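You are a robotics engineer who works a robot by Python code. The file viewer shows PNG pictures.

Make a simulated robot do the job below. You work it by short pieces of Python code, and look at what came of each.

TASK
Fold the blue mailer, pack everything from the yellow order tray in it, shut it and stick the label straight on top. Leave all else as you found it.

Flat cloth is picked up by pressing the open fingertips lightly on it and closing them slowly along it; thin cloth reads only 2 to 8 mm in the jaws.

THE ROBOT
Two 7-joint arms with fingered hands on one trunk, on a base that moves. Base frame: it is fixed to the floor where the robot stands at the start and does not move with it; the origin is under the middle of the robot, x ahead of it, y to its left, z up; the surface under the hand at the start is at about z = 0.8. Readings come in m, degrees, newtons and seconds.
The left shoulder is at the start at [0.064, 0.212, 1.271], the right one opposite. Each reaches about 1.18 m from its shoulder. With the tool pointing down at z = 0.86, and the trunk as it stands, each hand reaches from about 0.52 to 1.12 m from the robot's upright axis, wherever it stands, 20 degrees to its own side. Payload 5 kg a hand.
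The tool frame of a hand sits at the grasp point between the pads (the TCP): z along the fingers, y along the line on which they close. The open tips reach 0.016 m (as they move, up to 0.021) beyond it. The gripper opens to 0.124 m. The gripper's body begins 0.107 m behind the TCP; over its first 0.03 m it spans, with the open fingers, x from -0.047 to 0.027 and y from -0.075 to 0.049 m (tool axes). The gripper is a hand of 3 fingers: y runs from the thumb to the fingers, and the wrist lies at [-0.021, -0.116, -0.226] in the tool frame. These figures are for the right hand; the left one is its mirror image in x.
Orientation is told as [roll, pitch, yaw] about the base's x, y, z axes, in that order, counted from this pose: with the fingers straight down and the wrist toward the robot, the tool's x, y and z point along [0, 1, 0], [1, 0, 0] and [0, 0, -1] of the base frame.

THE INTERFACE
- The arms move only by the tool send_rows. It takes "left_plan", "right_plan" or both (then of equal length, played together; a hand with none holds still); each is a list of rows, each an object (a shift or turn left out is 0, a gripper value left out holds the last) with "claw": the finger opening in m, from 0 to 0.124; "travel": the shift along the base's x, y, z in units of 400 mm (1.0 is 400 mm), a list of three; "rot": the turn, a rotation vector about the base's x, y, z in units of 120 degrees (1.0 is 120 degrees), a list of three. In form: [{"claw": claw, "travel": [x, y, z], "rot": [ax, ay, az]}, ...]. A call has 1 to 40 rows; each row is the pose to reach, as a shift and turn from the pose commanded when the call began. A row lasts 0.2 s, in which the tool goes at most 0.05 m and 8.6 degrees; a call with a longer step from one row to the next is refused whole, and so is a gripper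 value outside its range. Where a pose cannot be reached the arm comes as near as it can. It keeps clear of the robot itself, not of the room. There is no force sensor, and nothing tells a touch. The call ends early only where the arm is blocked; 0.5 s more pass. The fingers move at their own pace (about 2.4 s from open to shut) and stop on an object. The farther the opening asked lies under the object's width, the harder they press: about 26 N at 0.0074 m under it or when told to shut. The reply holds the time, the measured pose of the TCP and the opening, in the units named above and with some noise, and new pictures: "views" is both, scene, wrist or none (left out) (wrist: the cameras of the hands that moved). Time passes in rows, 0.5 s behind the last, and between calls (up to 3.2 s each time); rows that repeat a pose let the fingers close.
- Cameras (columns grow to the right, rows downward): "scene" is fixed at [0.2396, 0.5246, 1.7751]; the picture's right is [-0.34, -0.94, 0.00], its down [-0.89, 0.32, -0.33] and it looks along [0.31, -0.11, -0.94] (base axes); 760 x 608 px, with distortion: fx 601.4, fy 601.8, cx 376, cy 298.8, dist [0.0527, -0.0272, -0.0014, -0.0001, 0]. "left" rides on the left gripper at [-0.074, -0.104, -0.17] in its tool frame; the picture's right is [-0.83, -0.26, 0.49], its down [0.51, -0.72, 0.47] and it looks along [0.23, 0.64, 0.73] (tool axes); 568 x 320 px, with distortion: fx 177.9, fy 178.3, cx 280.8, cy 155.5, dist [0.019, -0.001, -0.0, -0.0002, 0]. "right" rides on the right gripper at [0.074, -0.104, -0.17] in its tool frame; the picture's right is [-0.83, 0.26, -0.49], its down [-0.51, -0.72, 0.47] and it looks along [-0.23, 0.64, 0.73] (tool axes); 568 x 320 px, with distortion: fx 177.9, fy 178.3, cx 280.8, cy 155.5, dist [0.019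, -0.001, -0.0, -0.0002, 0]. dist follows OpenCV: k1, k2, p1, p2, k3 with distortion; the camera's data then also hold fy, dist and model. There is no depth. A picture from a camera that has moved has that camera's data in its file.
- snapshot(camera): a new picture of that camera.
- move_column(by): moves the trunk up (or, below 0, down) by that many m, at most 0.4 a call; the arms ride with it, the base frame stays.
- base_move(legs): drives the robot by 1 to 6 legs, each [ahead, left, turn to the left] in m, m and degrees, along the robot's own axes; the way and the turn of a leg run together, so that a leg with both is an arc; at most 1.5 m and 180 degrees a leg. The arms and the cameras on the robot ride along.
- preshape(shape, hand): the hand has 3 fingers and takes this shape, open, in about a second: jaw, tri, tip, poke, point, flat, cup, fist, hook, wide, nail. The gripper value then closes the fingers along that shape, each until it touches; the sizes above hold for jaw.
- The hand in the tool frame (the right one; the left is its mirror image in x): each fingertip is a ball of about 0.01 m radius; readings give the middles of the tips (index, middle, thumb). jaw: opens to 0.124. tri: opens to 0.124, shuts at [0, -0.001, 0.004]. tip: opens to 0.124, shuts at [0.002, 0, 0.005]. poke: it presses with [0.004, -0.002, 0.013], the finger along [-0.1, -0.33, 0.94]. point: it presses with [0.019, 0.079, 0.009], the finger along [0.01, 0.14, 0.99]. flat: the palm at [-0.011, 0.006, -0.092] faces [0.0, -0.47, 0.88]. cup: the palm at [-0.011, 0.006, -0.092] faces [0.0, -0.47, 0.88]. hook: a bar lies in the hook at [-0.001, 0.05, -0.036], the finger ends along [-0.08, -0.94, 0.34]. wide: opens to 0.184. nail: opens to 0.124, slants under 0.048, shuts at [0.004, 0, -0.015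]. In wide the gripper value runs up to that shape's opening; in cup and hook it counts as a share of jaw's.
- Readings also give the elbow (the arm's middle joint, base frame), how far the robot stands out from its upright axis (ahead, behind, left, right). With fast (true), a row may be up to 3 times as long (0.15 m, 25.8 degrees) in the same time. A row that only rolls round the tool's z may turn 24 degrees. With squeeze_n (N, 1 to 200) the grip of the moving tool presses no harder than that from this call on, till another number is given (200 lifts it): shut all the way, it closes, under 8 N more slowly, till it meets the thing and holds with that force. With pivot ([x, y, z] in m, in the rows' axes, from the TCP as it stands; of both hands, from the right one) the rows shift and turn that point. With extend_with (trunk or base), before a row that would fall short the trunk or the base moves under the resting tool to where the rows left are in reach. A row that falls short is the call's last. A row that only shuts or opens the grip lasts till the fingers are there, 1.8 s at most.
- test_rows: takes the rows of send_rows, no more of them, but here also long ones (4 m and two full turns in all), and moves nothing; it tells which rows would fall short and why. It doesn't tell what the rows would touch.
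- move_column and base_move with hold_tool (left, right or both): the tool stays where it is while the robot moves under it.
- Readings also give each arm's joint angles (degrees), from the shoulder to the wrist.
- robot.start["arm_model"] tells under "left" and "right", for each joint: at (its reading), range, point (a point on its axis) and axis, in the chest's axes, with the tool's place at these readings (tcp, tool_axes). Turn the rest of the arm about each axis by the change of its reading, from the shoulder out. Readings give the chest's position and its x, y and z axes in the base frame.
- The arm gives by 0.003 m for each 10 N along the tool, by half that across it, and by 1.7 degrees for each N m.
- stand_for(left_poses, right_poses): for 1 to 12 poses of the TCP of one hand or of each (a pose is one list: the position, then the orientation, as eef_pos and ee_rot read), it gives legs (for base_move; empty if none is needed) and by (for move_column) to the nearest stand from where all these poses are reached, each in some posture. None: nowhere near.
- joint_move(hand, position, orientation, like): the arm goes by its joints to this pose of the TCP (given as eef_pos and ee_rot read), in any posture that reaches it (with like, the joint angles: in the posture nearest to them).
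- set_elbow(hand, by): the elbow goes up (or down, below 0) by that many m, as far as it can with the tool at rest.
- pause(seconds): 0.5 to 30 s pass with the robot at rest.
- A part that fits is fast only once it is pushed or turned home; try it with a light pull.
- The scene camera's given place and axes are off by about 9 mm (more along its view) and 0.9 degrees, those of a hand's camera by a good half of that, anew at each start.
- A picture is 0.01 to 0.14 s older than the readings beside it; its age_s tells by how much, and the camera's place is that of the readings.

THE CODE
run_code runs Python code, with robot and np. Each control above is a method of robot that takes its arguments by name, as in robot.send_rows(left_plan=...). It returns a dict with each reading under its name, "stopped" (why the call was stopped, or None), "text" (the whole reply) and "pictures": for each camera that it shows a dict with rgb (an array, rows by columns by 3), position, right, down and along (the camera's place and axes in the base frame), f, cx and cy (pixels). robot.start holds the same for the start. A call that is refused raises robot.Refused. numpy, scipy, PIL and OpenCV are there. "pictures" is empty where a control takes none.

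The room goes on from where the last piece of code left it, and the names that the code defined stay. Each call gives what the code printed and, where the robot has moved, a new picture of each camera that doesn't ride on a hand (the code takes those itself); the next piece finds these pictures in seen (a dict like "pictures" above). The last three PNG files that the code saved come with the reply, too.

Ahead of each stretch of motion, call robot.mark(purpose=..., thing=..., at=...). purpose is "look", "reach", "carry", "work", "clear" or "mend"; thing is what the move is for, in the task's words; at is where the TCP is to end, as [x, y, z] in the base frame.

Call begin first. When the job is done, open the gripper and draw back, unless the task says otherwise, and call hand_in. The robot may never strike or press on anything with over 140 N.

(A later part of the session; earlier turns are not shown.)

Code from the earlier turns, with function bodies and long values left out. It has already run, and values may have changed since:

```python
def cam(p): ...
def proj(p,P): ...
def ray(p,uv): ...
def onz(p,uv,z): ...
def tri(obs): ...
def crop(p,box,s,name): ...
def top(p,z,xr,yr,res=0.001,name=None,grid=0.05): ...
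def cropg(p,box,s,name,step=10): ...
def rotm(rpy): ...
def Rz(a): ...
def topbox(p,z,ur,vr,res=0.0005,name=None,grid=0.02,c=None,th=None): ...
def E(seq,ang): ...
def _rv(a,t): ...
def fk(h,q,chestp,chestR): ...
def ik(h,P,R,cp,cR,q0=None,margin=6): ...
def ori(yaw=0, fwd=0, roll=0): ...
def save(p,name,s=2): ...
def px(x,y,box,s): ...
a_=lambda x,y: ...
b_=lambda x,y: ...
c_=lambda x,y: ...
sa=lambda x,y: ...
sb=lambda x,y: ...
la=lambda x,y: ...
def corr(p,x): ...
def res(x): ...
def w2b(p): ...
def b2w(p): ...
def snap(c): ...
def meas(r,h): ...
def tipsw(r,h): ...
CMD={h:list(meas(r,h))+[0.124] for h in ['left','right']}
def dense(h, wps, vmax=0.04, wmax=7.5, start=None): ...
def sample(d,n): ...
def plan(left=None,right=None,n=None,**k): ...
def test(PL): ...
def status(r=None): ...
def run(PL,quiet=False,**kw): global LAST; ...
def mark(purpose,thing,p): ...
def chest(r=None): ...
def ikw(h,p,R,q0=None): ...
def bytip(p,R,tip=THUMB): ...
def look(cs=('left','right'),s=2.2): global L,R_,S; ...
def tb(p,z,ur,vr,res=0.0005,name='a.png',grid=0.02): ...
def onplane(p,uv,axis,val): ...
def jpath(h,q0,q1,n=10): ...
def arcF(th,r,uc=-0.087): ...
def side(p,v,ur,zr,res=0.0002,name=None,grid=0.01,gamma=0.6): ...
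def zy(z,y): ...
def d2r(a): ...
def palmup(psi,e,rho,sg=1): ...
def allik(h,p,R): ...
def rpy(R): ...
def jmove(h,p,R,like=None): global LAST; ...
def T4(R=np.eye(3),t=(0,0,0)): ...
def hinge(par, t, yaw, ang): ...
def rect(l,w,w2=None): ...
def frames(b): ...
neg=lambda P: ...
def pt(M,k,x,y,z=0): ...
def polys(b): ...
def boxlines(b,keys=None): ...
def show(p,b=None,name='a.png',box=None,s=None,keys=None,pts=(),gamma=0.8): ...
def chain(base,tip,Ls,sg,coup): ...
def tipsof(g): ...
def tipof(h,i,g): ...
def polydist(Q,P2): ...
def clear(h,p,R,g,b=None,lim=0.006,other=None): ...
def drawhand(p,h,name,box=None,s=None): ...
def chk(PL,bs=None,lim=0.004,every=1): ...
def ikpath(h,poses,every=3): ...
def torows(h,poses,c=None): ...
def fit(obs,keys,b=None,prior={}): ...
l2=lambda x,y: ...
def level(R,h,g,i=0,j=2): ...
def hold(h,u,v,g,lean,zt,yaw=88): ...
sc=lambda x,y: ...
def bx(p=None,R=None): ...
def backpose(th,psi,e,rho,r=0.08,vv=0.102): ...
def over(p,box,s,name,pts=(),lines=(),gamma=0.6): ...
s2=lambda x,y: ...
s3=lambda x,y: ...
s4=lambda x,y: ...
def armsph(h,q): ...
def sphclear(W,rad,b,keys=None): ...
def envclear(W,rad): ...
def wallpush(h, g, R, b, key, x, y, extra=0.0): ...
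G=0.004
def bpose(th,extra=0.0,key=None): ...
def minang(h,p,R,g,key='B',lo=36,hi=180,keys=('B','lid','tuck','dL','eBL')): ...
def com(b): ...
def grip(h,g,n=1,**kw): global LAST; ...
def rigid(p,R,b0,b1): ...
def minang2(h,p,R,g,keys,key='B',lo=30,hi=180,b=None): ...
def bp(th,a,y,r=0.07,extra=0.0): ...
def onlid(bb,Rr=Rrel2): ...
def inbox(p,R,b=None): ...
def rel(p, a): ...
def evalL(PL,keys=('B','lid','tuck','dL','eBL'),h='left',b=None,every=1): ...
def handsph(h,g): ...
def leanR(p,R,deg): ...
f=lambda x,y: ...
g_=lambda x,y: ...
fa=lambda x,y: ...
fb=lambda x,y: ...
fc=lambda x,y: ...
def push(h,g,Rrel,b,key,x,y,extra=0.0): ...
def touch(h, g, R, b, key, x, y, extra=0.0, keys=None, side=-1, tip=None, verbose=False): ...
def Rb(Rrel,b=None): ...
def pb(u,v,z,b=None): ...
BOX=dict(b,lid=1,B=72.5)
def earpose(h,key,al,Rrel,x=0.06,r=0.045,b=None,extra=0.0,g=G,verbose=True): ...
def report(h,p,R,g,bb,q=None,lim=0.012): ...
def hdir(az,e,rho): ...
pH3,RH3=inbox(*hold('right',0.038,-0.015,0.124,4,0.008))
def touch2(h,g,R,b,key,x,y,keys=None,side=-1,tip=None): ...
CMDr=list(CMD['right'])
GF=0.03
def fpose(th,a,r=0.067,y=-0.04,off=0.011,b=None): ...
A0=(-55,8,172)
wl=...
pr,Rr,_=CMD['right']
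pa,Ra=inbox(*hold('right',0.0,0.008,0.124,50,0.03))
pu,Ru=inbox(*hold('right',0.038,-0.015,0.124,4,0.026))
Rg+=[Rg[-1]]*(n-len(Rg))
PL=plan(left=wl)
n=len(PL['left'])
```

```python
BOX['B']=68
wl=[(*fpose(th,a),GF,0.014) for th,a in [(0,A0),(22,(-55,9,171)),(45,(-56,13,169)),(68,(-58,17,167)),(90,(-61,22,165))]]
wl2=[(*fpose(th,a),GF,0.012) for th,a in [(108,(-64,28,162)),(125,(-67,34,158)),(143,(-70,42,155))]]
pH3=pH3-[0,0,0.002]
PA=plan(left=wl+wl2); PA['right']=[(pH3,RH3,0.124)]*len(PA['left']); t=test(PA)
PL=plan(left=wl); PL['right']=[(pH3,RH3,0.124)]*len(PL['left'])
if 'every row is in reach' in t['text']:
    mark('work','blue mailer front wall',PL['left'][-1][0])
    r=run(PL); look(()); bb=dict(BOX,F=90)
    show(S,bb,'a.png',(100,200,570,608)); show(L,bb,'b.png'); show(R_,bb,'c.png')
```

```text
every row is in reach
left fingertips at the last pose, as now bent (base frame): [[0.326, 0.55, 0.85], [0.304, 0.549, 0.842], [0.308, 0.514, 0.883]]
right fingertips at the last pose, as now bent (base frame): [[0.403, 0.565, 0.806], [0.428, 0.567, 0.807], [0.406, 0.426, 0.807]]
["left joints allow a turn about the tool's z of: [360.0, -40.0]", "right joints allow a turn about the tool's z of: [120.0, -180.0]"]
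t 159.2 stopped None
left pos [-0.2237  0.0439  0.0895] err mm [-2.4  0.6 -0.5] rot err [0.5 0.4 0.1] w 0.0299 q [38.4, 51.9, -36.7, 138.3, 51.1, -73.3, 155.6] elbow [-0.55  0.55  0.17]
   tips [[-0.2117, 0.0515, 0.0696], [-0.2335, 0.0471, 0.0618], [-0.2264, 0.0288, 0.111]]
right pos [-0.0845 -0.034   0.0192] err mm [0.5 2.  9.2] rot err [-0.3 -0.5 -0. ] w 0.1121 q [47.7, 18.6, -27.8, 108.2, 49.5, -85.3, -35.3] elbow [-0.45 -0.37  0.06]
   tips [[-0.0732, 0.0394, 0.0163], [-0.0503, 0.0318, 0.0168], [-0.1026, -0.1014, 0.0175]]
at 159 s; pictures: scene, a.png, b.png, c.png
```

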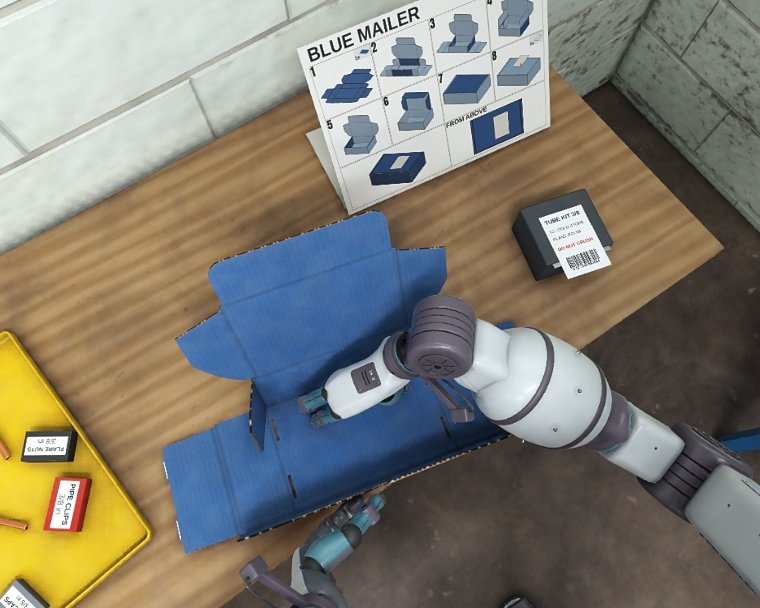

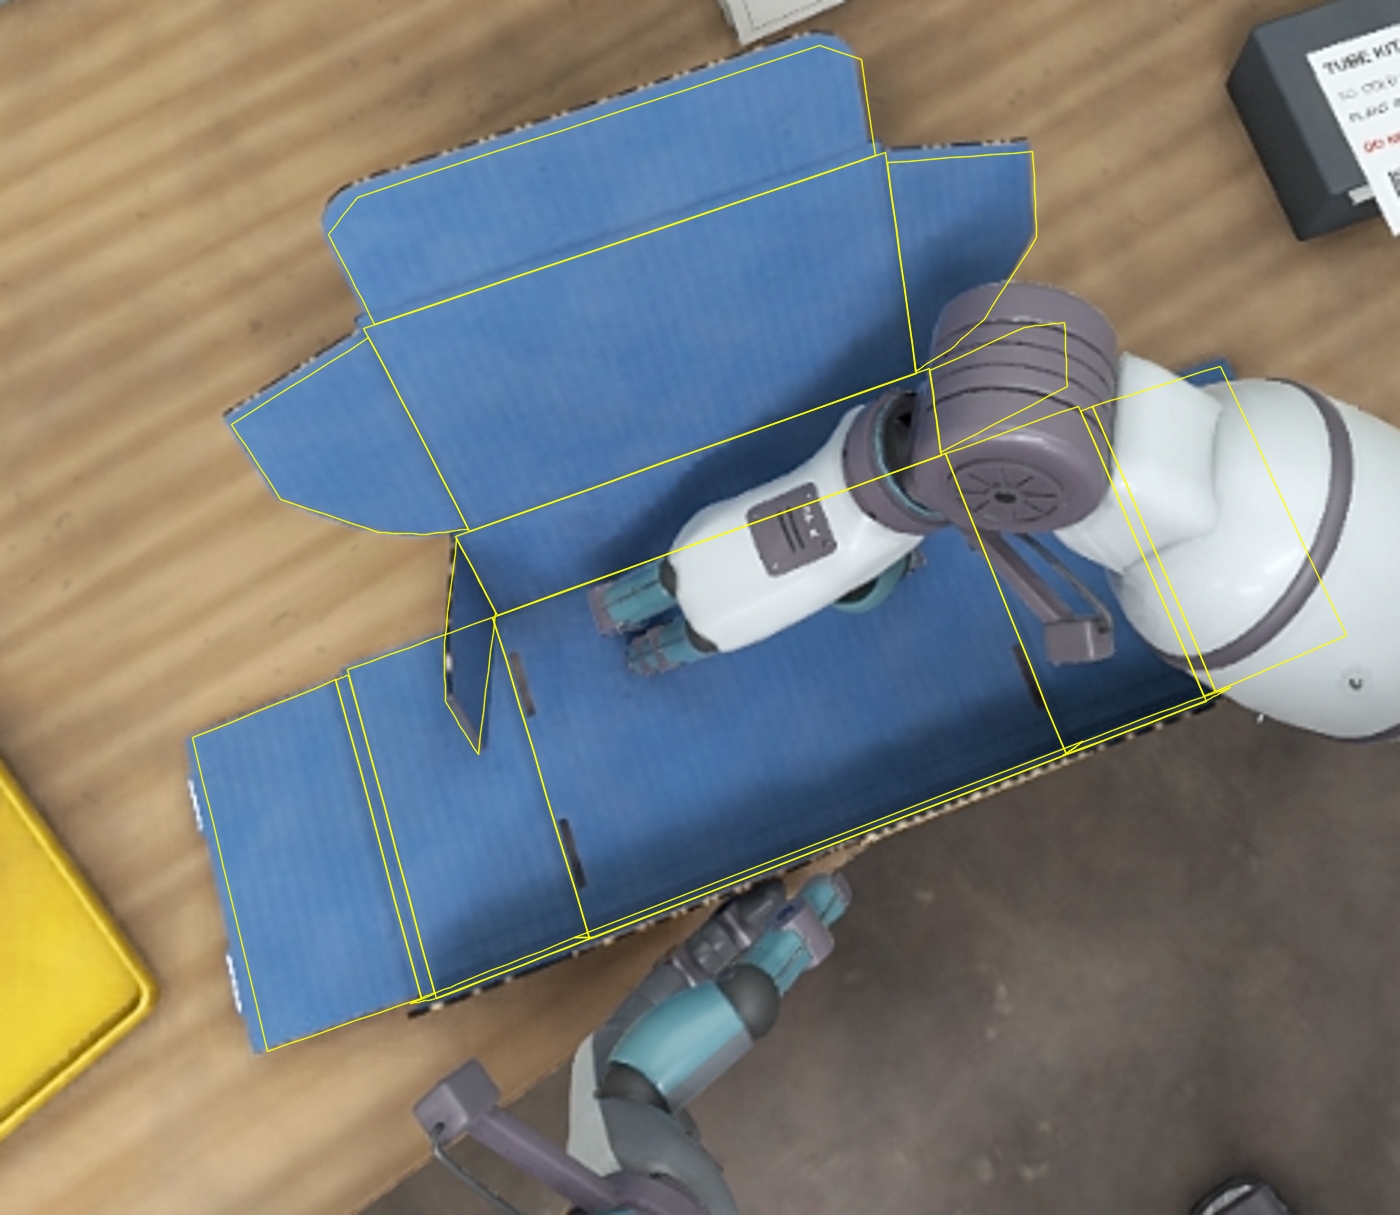

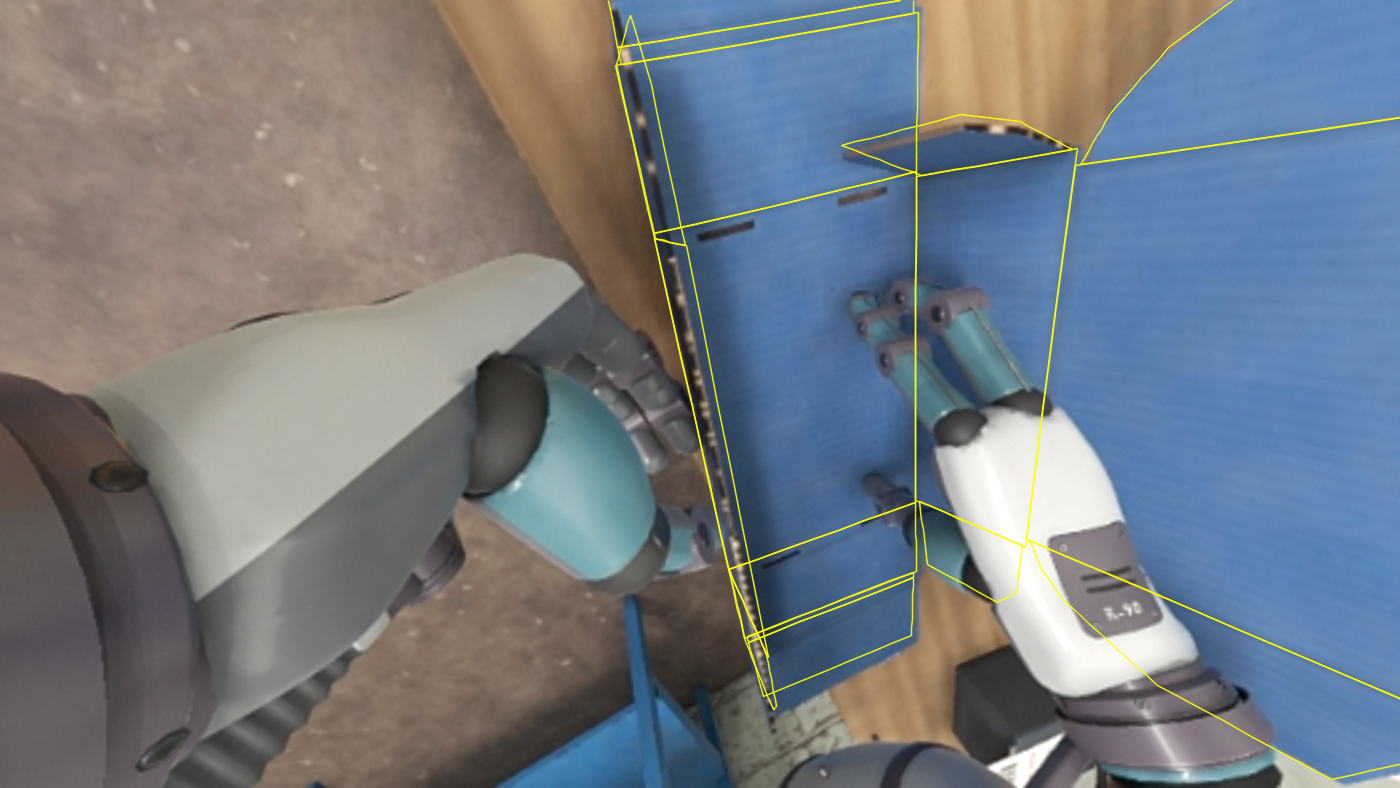

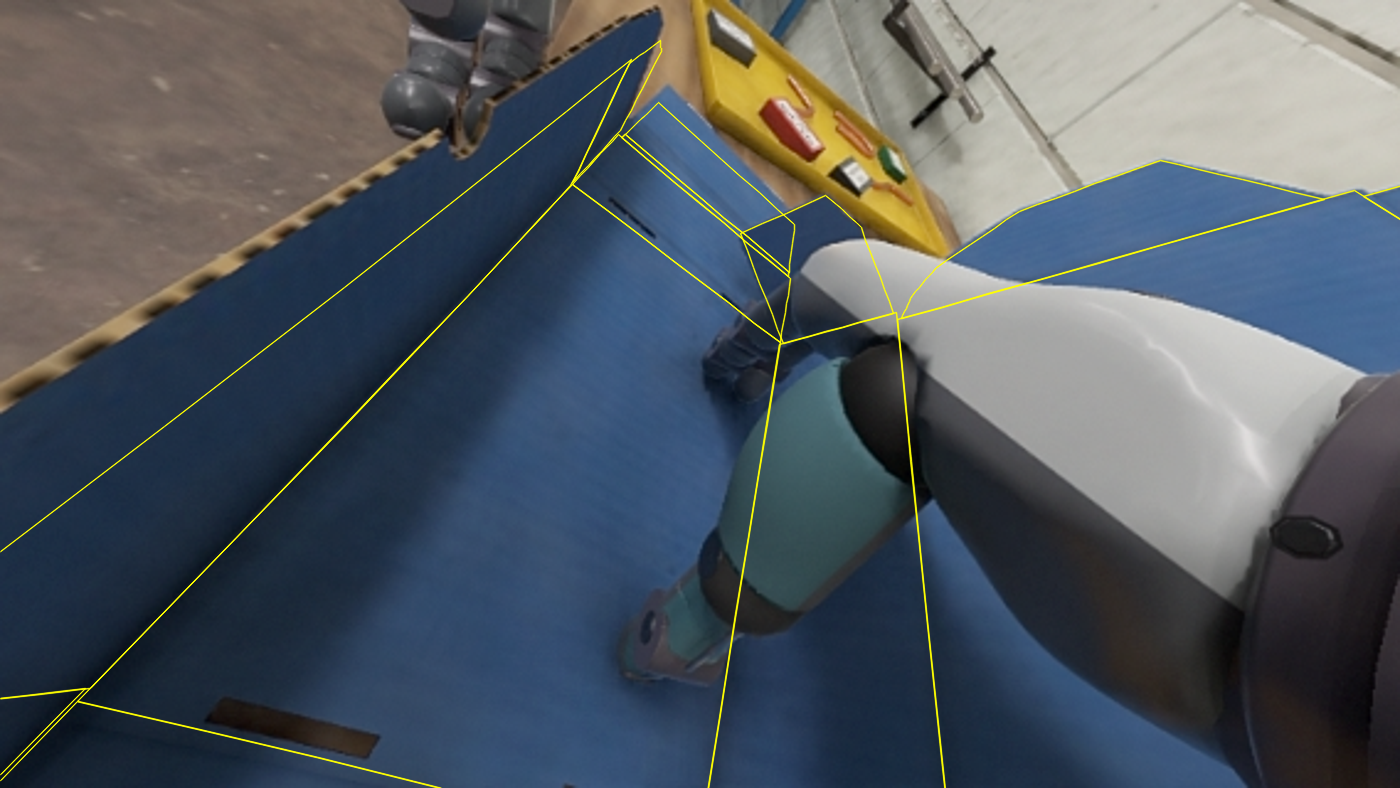

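```python
wl2=[(*fpose(th,a,r=0.069),GF,0.011) for th,a in [(108,(-64,28,162)),(125,(-67,34,158)),(143,(-70,42,155))]]
PL=plan(left=wl2); t=test(PL)
if 'every row is in reach' in t['text']:
    mark('work','blue mailer front wall',PL['left'][-1][0])
    r=run(PL); look(()); bb=dict(BOX,F=143)
    show(S,bb,'a.png',(100,200,570,608)); show(L,bb,'b.png'); show(R_,bb,'c.png')
```

```text
every row is in reach
left fingertips at the last pose, as now bent (base frame): [[0.327, 0.55, 0.85], [0.305, 0.549, 0.843], [0.31, 0.513, 0.883]]
["left joints allow a turn about the tool's z of: [360.0, -40.0]"]
t 162.9 stopped None
left pos [-0.1687  0.0252  0.0702] err mm [-1.2 -0.3  1.8] rot err [0.2 0.2 0.2] w 0.0298 q [55.8, 43.2, -49.2, 130.2, 45.4, -91.7, 141.8] elbow [-0.45  0.5   0.17]
   tips [[-0.1538, 0.0348, 0.056], [-0.1741, 0.0401, 0.0452], [-0.1774, 0.005, 0.0847]]
right pos [-0.0843 -0.0338  0.0167] err mm [0.7 2.1 6.7] rot err [ 0.2 -0.4 -0.2] w 0.1116 q [47.3, 18.6, -27.6, 108.2, 49.6, -84.8, -35.4] elbow [-0.45 -0.37  0.06]
   tips [[-0.0724, 0.0368, 0.0136], [-0.0487, 0.0306, 0.0146], [-0.1049, -0.1003, 0.0147]]
at 163 s; pictures: scene, a.png, b.png, c.png
```

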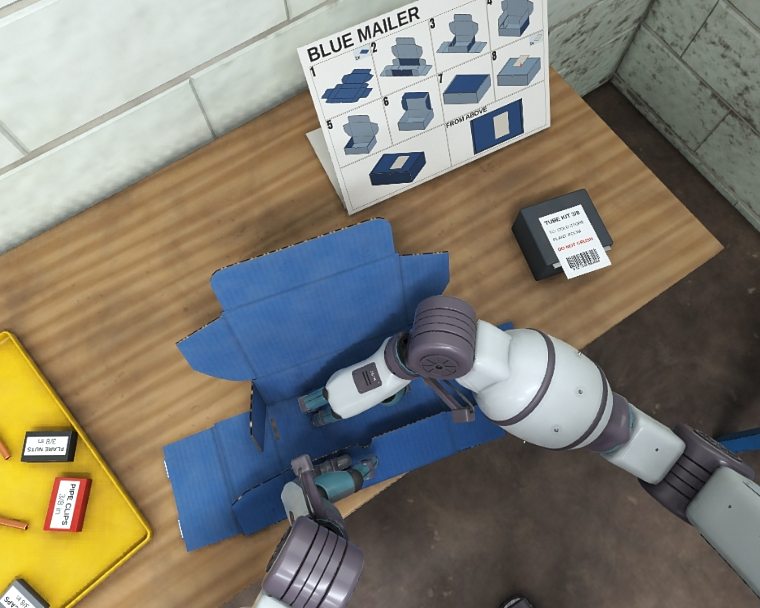

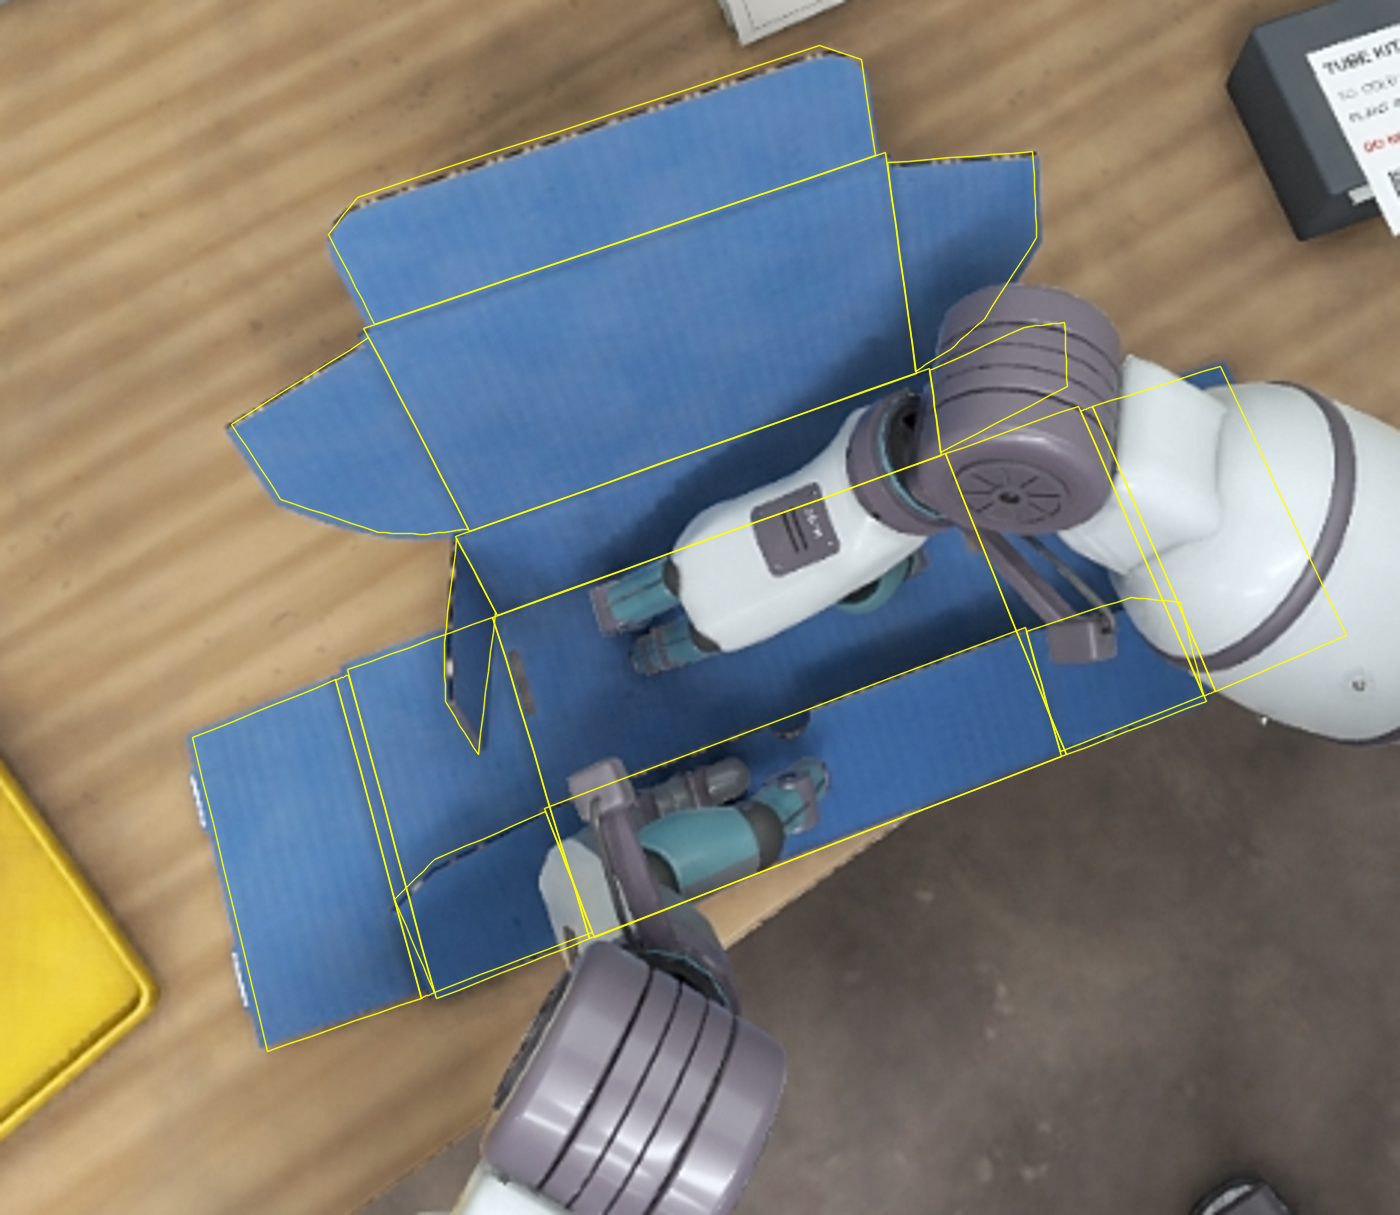

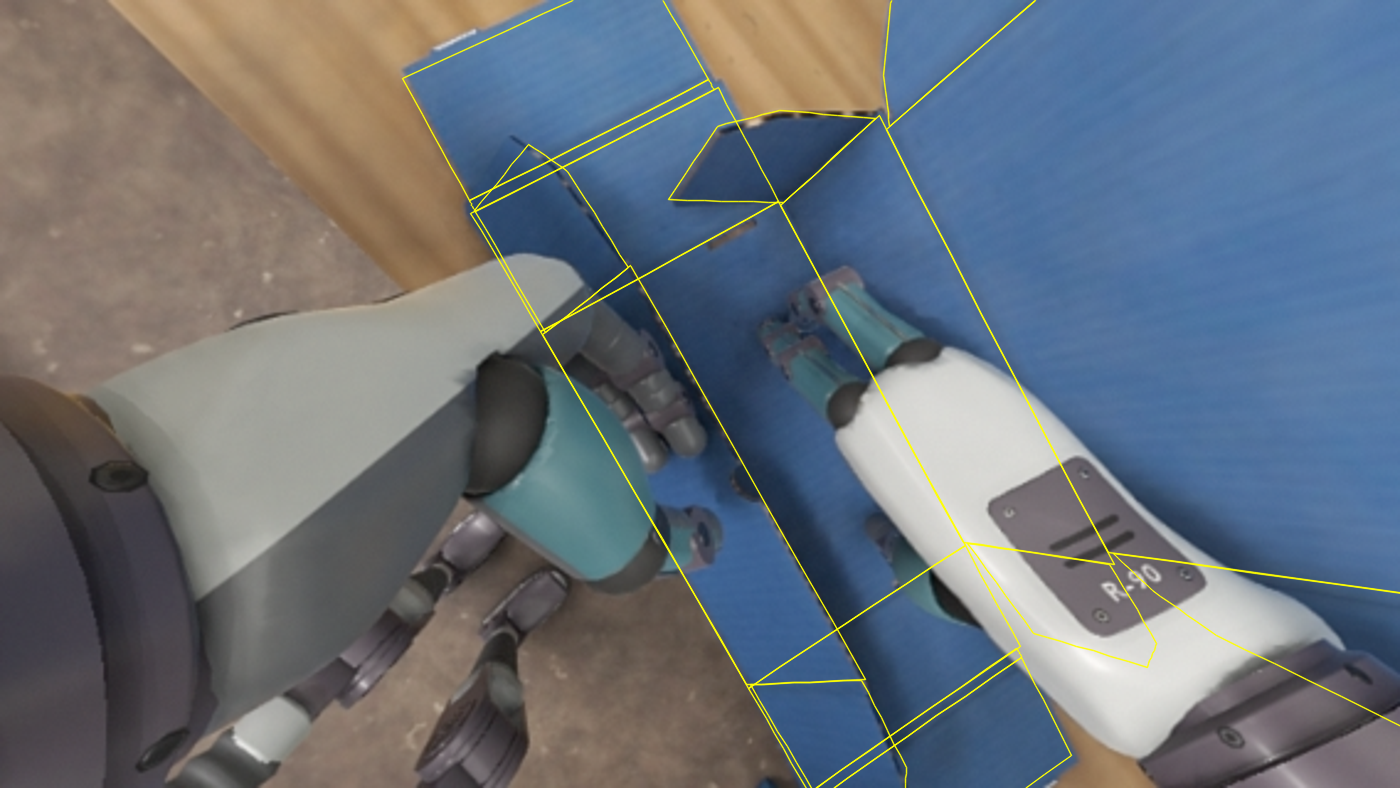

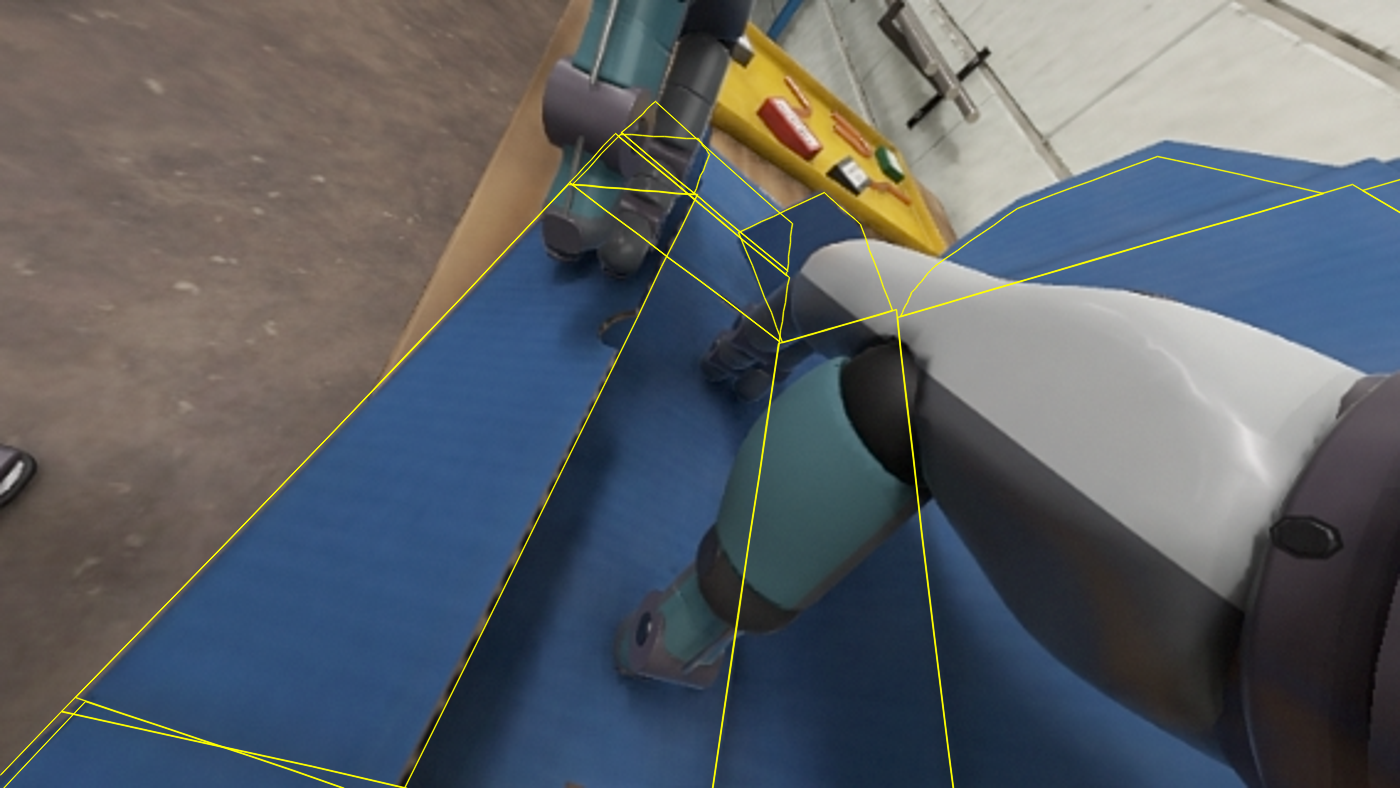

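```python
BOX['F']=76
q=None; EP=[]
for al,a,r_ in [(0,(14,24,8),0.058),(25,(10,28,8),0.054),(50,(6,32,5),0.05),(76,(2,36,0),0.045),(100,(-3,42,0),0.04),(124,(-8,48,0),0.036)]:
    p,R,bb=earpose('left','eFL',al,palmup(*a),x=0.058,r=r_); print(al,end=' '); q=report('left',p,R,G,bb,q); EP.append((p,R,G,0.018))
back=[(*fpose(120,(-67,34,160),r=0.068,y=-0.055),0.024,0.018),(*fpose(95,(-70,28,168),r=0.064,y=-0.085,off=0.012),0.016,0.02),(pb(-0.135,0.135,0.066),Rb(palmup(17,25,8)),0.008,0.025),(pb(-0.14,0.178,0.058),EP[0][1],G,0.025)]
PL=plan(left=back+EP); print(len(PL['left']))
for i,(p,R,g) in enumerate(PL['left'][:10]):
    print(i,p.round(3),{k:minang2('left',p,R,g,(k,),key='F',lo=50,hi=150) for k in ['F','eFL']})
test(PL)
```

```text
touch index z_tool 0.004 at [0.061 0.044]
0 [-0.192  0.199  0.053] {'eFL': ('index', 0), 'table': ('middle', 10)} arm 248 206 [ 51  73 -48 122  86 -57 121] 0.0
   touch thumb z_tool 0.003 at [0.052 0.063]
25 [-0.167  0.196  0.055] {'eFL': ('thumb', 0)} arm 250 202 [ 63  71 -58 119  85 -62 120] 0.0
   touch thumb z_tool 0.003 at [0.055 0.058]
50 [-0.146  0.183  0.057] {'eFL': ('thumb', 0)} arm 240 193 [ 74  67 -68 116  85 -67 121] 0.0
   touch thumb z_tool 0.003 at [0.06  0.053]
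76 [-0.13   0.161  0.057] {'eFL': ('thumb', 0)} arm 231 194 [ 84  62 -77 113  86 -73 126] 0.0
   touch thumb z_tool 0.003 at [0.063 0.047]
100 [-0.125  0.135  0.055] {'eFL': ('thumb', 0)} arm 220 201 [ 90  57 -82 113  82 -76 127] 0.0
   touch thumb z_tool 0.003 at [0.066 0.042]
124 [-0.132  0.109  0.05 ] {'eFL': ('thumb', 0)} arm 195 197 [ 93  53 -87 114  77 -80 130] 0.0
18
0 [-0.177  0.037  0.077] {'F': 130, 'eFL': 50}
1 [-0.186  0.049  0.085] {'F': 117, 'eFL': 78}
2 [-0.195  0.066  0.086] {'F': 106, 'eFL': 92}
3 [-0.204  0.083  0.088] {'F': 95, 'eFL': 85}
4 [-0.21   0.105  0.082] {'F': 86, 'eFL': 80}
5 [-0.215  0.127  0.074] {'F': 76, 'eFL': 73}
6 [-0.22   0.149  0.067] {'F': 65, 'eFL': 65}
7 [-0.218  0.172  0.062] {'F': 50, 'eFL': 61}
8 [-0.215  0.195  0.058] {'F': 50, 'eFL': 59}
9 [-0.198  0.198  0.054] {'F': 50, 'eFL': 71}
every row is in reach
left fingertips at the last pose, as now bent (base frame): [[0.338, 0.637, 0.83], [0.316, 0.641, 0.83], [0.325, 0.602, 0.864]]
at 165 s; pictures: scene
```

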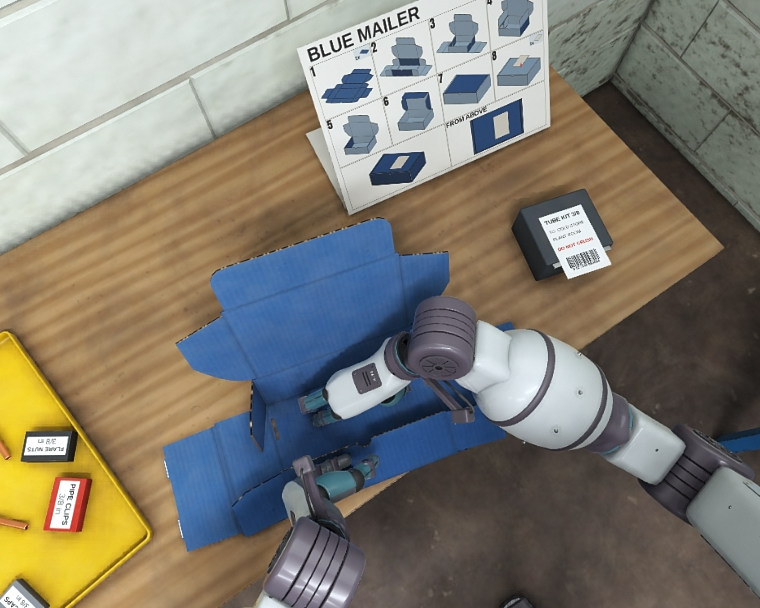

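```python
PL=plan(left=back)
mark('reach','blue mailer front left ear',PL['left'][-1][0])
r=run(PL); look(())
show(S,BOX,'a.png',(100,300,570,608)); show(L,BOX,'b.png'); show(R_,BOX,'c.png')
```

```text
["left joints allow a turn about the tool's z of: [60.0, -80.0]"]
t 167.8 stopped None
left pos [-0.2155  0.1949  0.0581] err mm [-0.1 -0.2  0.1] rot err [-0.1 -0.3  0.2] w 0.0032 q [33.0, 69.6, -28.8, 125.1, 81.6, -63.0, 122.0] elbow [-0.6   0.63  0.3 ]
   tips [[-0.2063, 0.1941, 0.0474], [-0.2284, 0.1959, 0.0431], [-0.2172, 0.1866, 0.0683]]
right pos [-0.0846 -0.0333  0.017 ] err mm [0.4 2.6 7. ] rot err [-0.1 -0.2 -0.1] w 0.1105 q [47.3, 18.6, -27.7, 108.2, 49.6, -85.0, -35.3] elbow [-0.45 -0.37  0.06]
   tips [[-0.0729, 0.0373, 0.0136], [-0.0491, 0.0304, 0.0162], [-0.1047, -0.0995, 0.0152]]
at 168 s; pictures: scene, a.png, b.png, c.png
```

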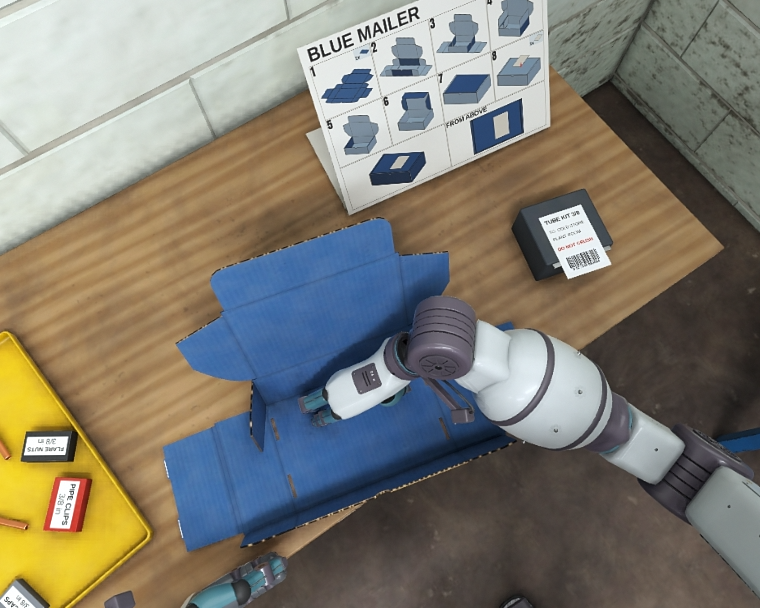

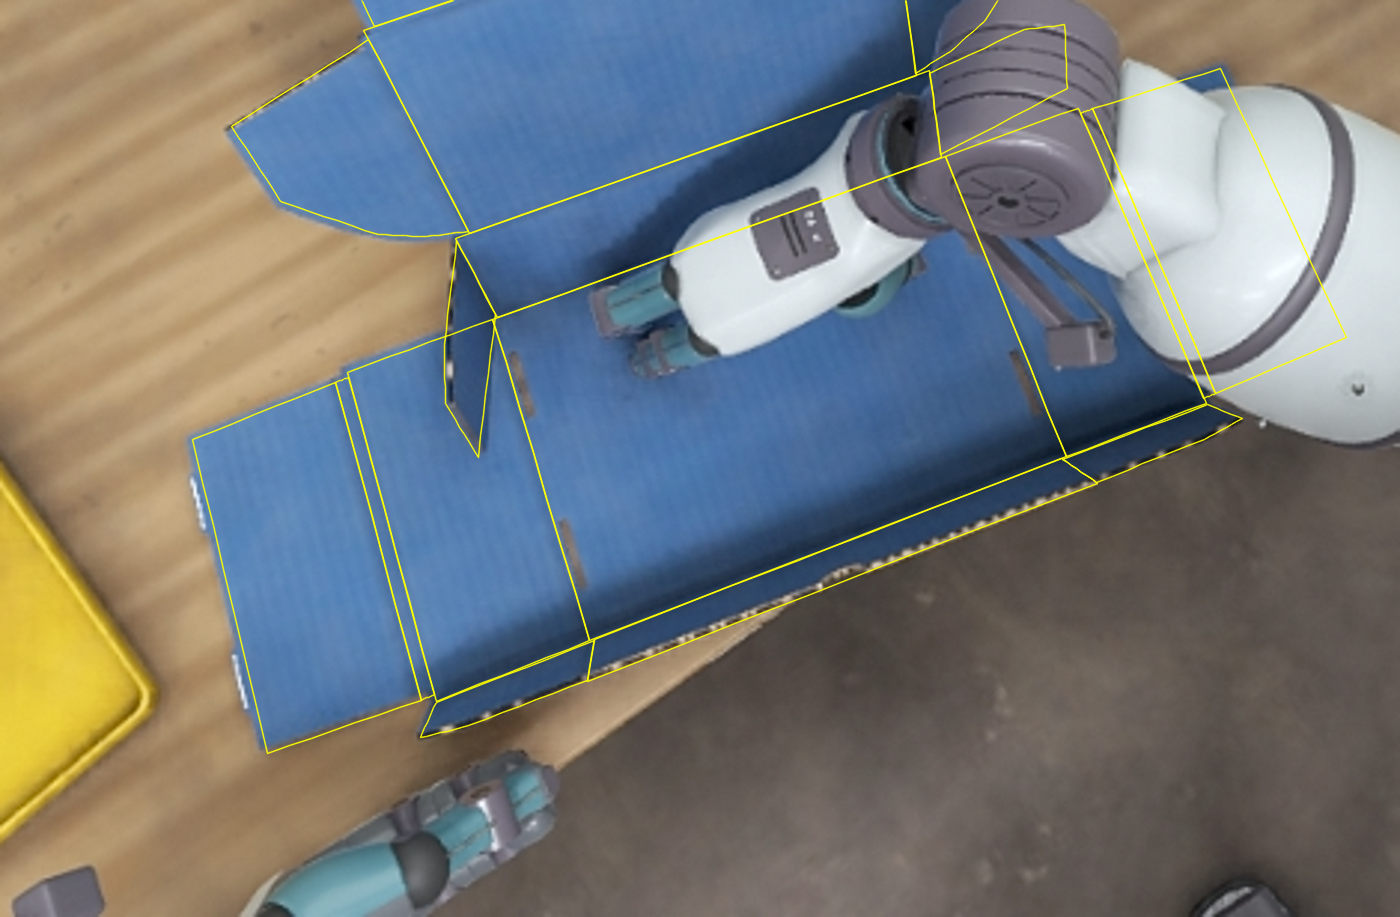

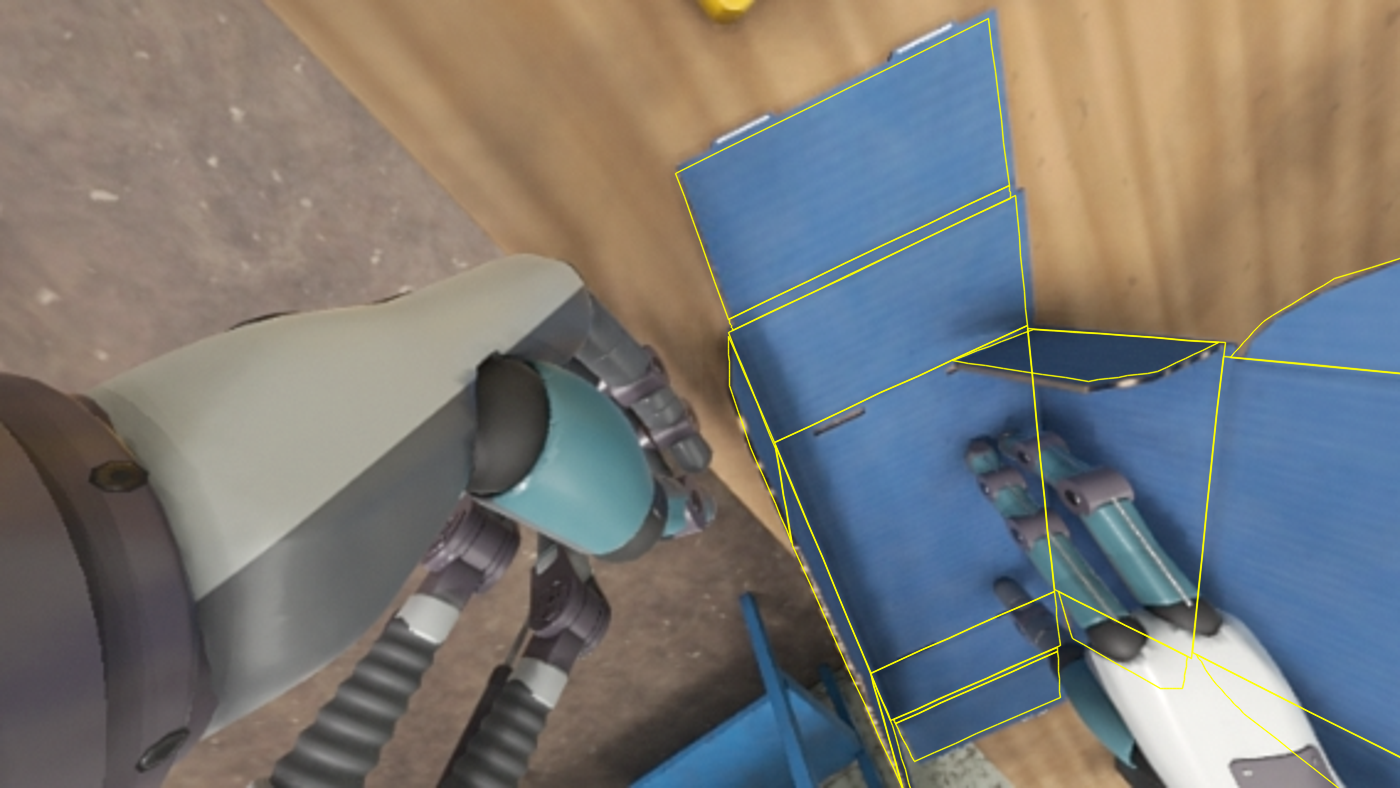

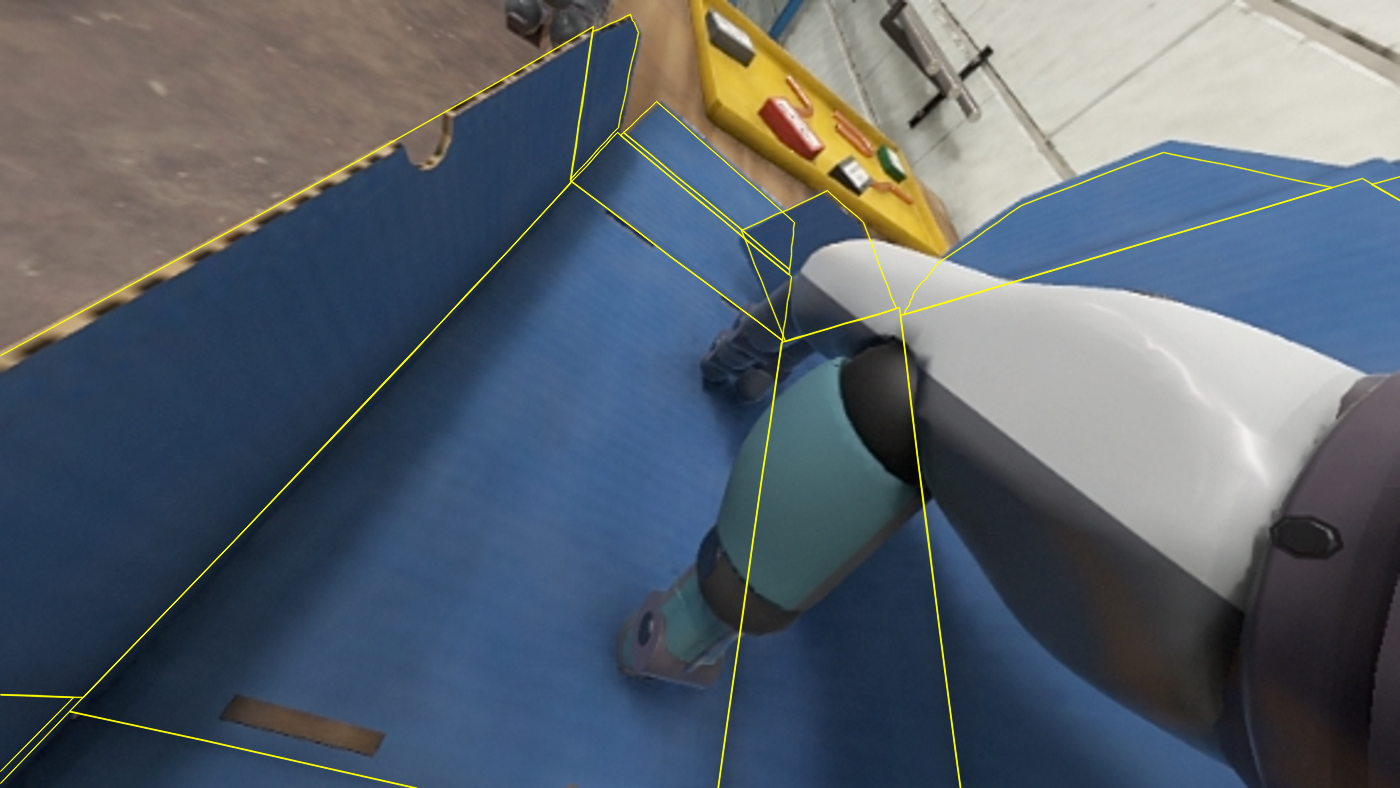

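```python
BOX.update(F=77,eBL=75)
p,R,bb=earpose('left','eFL',128,palmup(-8,49,0),x=0.058,r=0.035); report('left',p,R,G,bb); EP[-1]=(p,R,G,0.016)
PL=plan(left=EP); chk(PL,dict(BOX,eFL=128),0.005); t=test(PL)
if 'every row is in reach' in t['text']:
    mark('work','blue mailer front left ear',PL['left'][-1][0])
    r=run(PL); look(())
    show(S,bb,'a.png',(100,200,570,608)); show(L,bb,'b.png'); show(R_,bb,'c.png')
```

```text
touch thumb z_tool 0.003 at [0.066 0.041]
[-0.133  0.105  0.048] {'eFL': ('thumb', 0)} arm 198 206 [ 94  52 -87 115  76 -80 131] 0.0
9 {'left': {'eFL': ('thumb', 0)}}
every row is in reach
left fingertips at the last pose, as now bent (base frame): [[0.337, 0.624, 0.837], [0.314, 0.627, 0.837], [0.327, 0.608, 0.853]]
["left joints allow a turn about the tool's z of: [280.0, -60.0]"]
t 172.4 stopped None
left pos [-0.1334  0.1044  0.0486] err mm [-0.6 -0.1  0.4] rot err [-0.1  0.2 -0. ] w 0.0053 q [64.6, 44.5, -50.2, 114.6, 63.1, -101.2, 123.3] elbow [-0.41  0.51  0.21]
   tips [[-0.1236, 0.107, 0.0364], [-0.1452, 0.1152, 0.0369], [-0.1381, 0.0916, 0.0548]]
right pos [-0.0845 -0.0337  0.0173] err mm [0.6 2.3 7.3] rot err [ 0.2 -0.3 -0.2] w 0.1107 q [47.1, 18.6, -27.6, 108.2, 49.6, -84.8, -35.4] elbow [-0.45 -0.38  0.06]
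   tips [[-0.0726, 0.037, 0.0143], [-0.049, 0.0309, 0.015], [-0.1041, -0.099, 0.0145]]
at 173 s; pictures: scene, a.png, b.png, c.png
```

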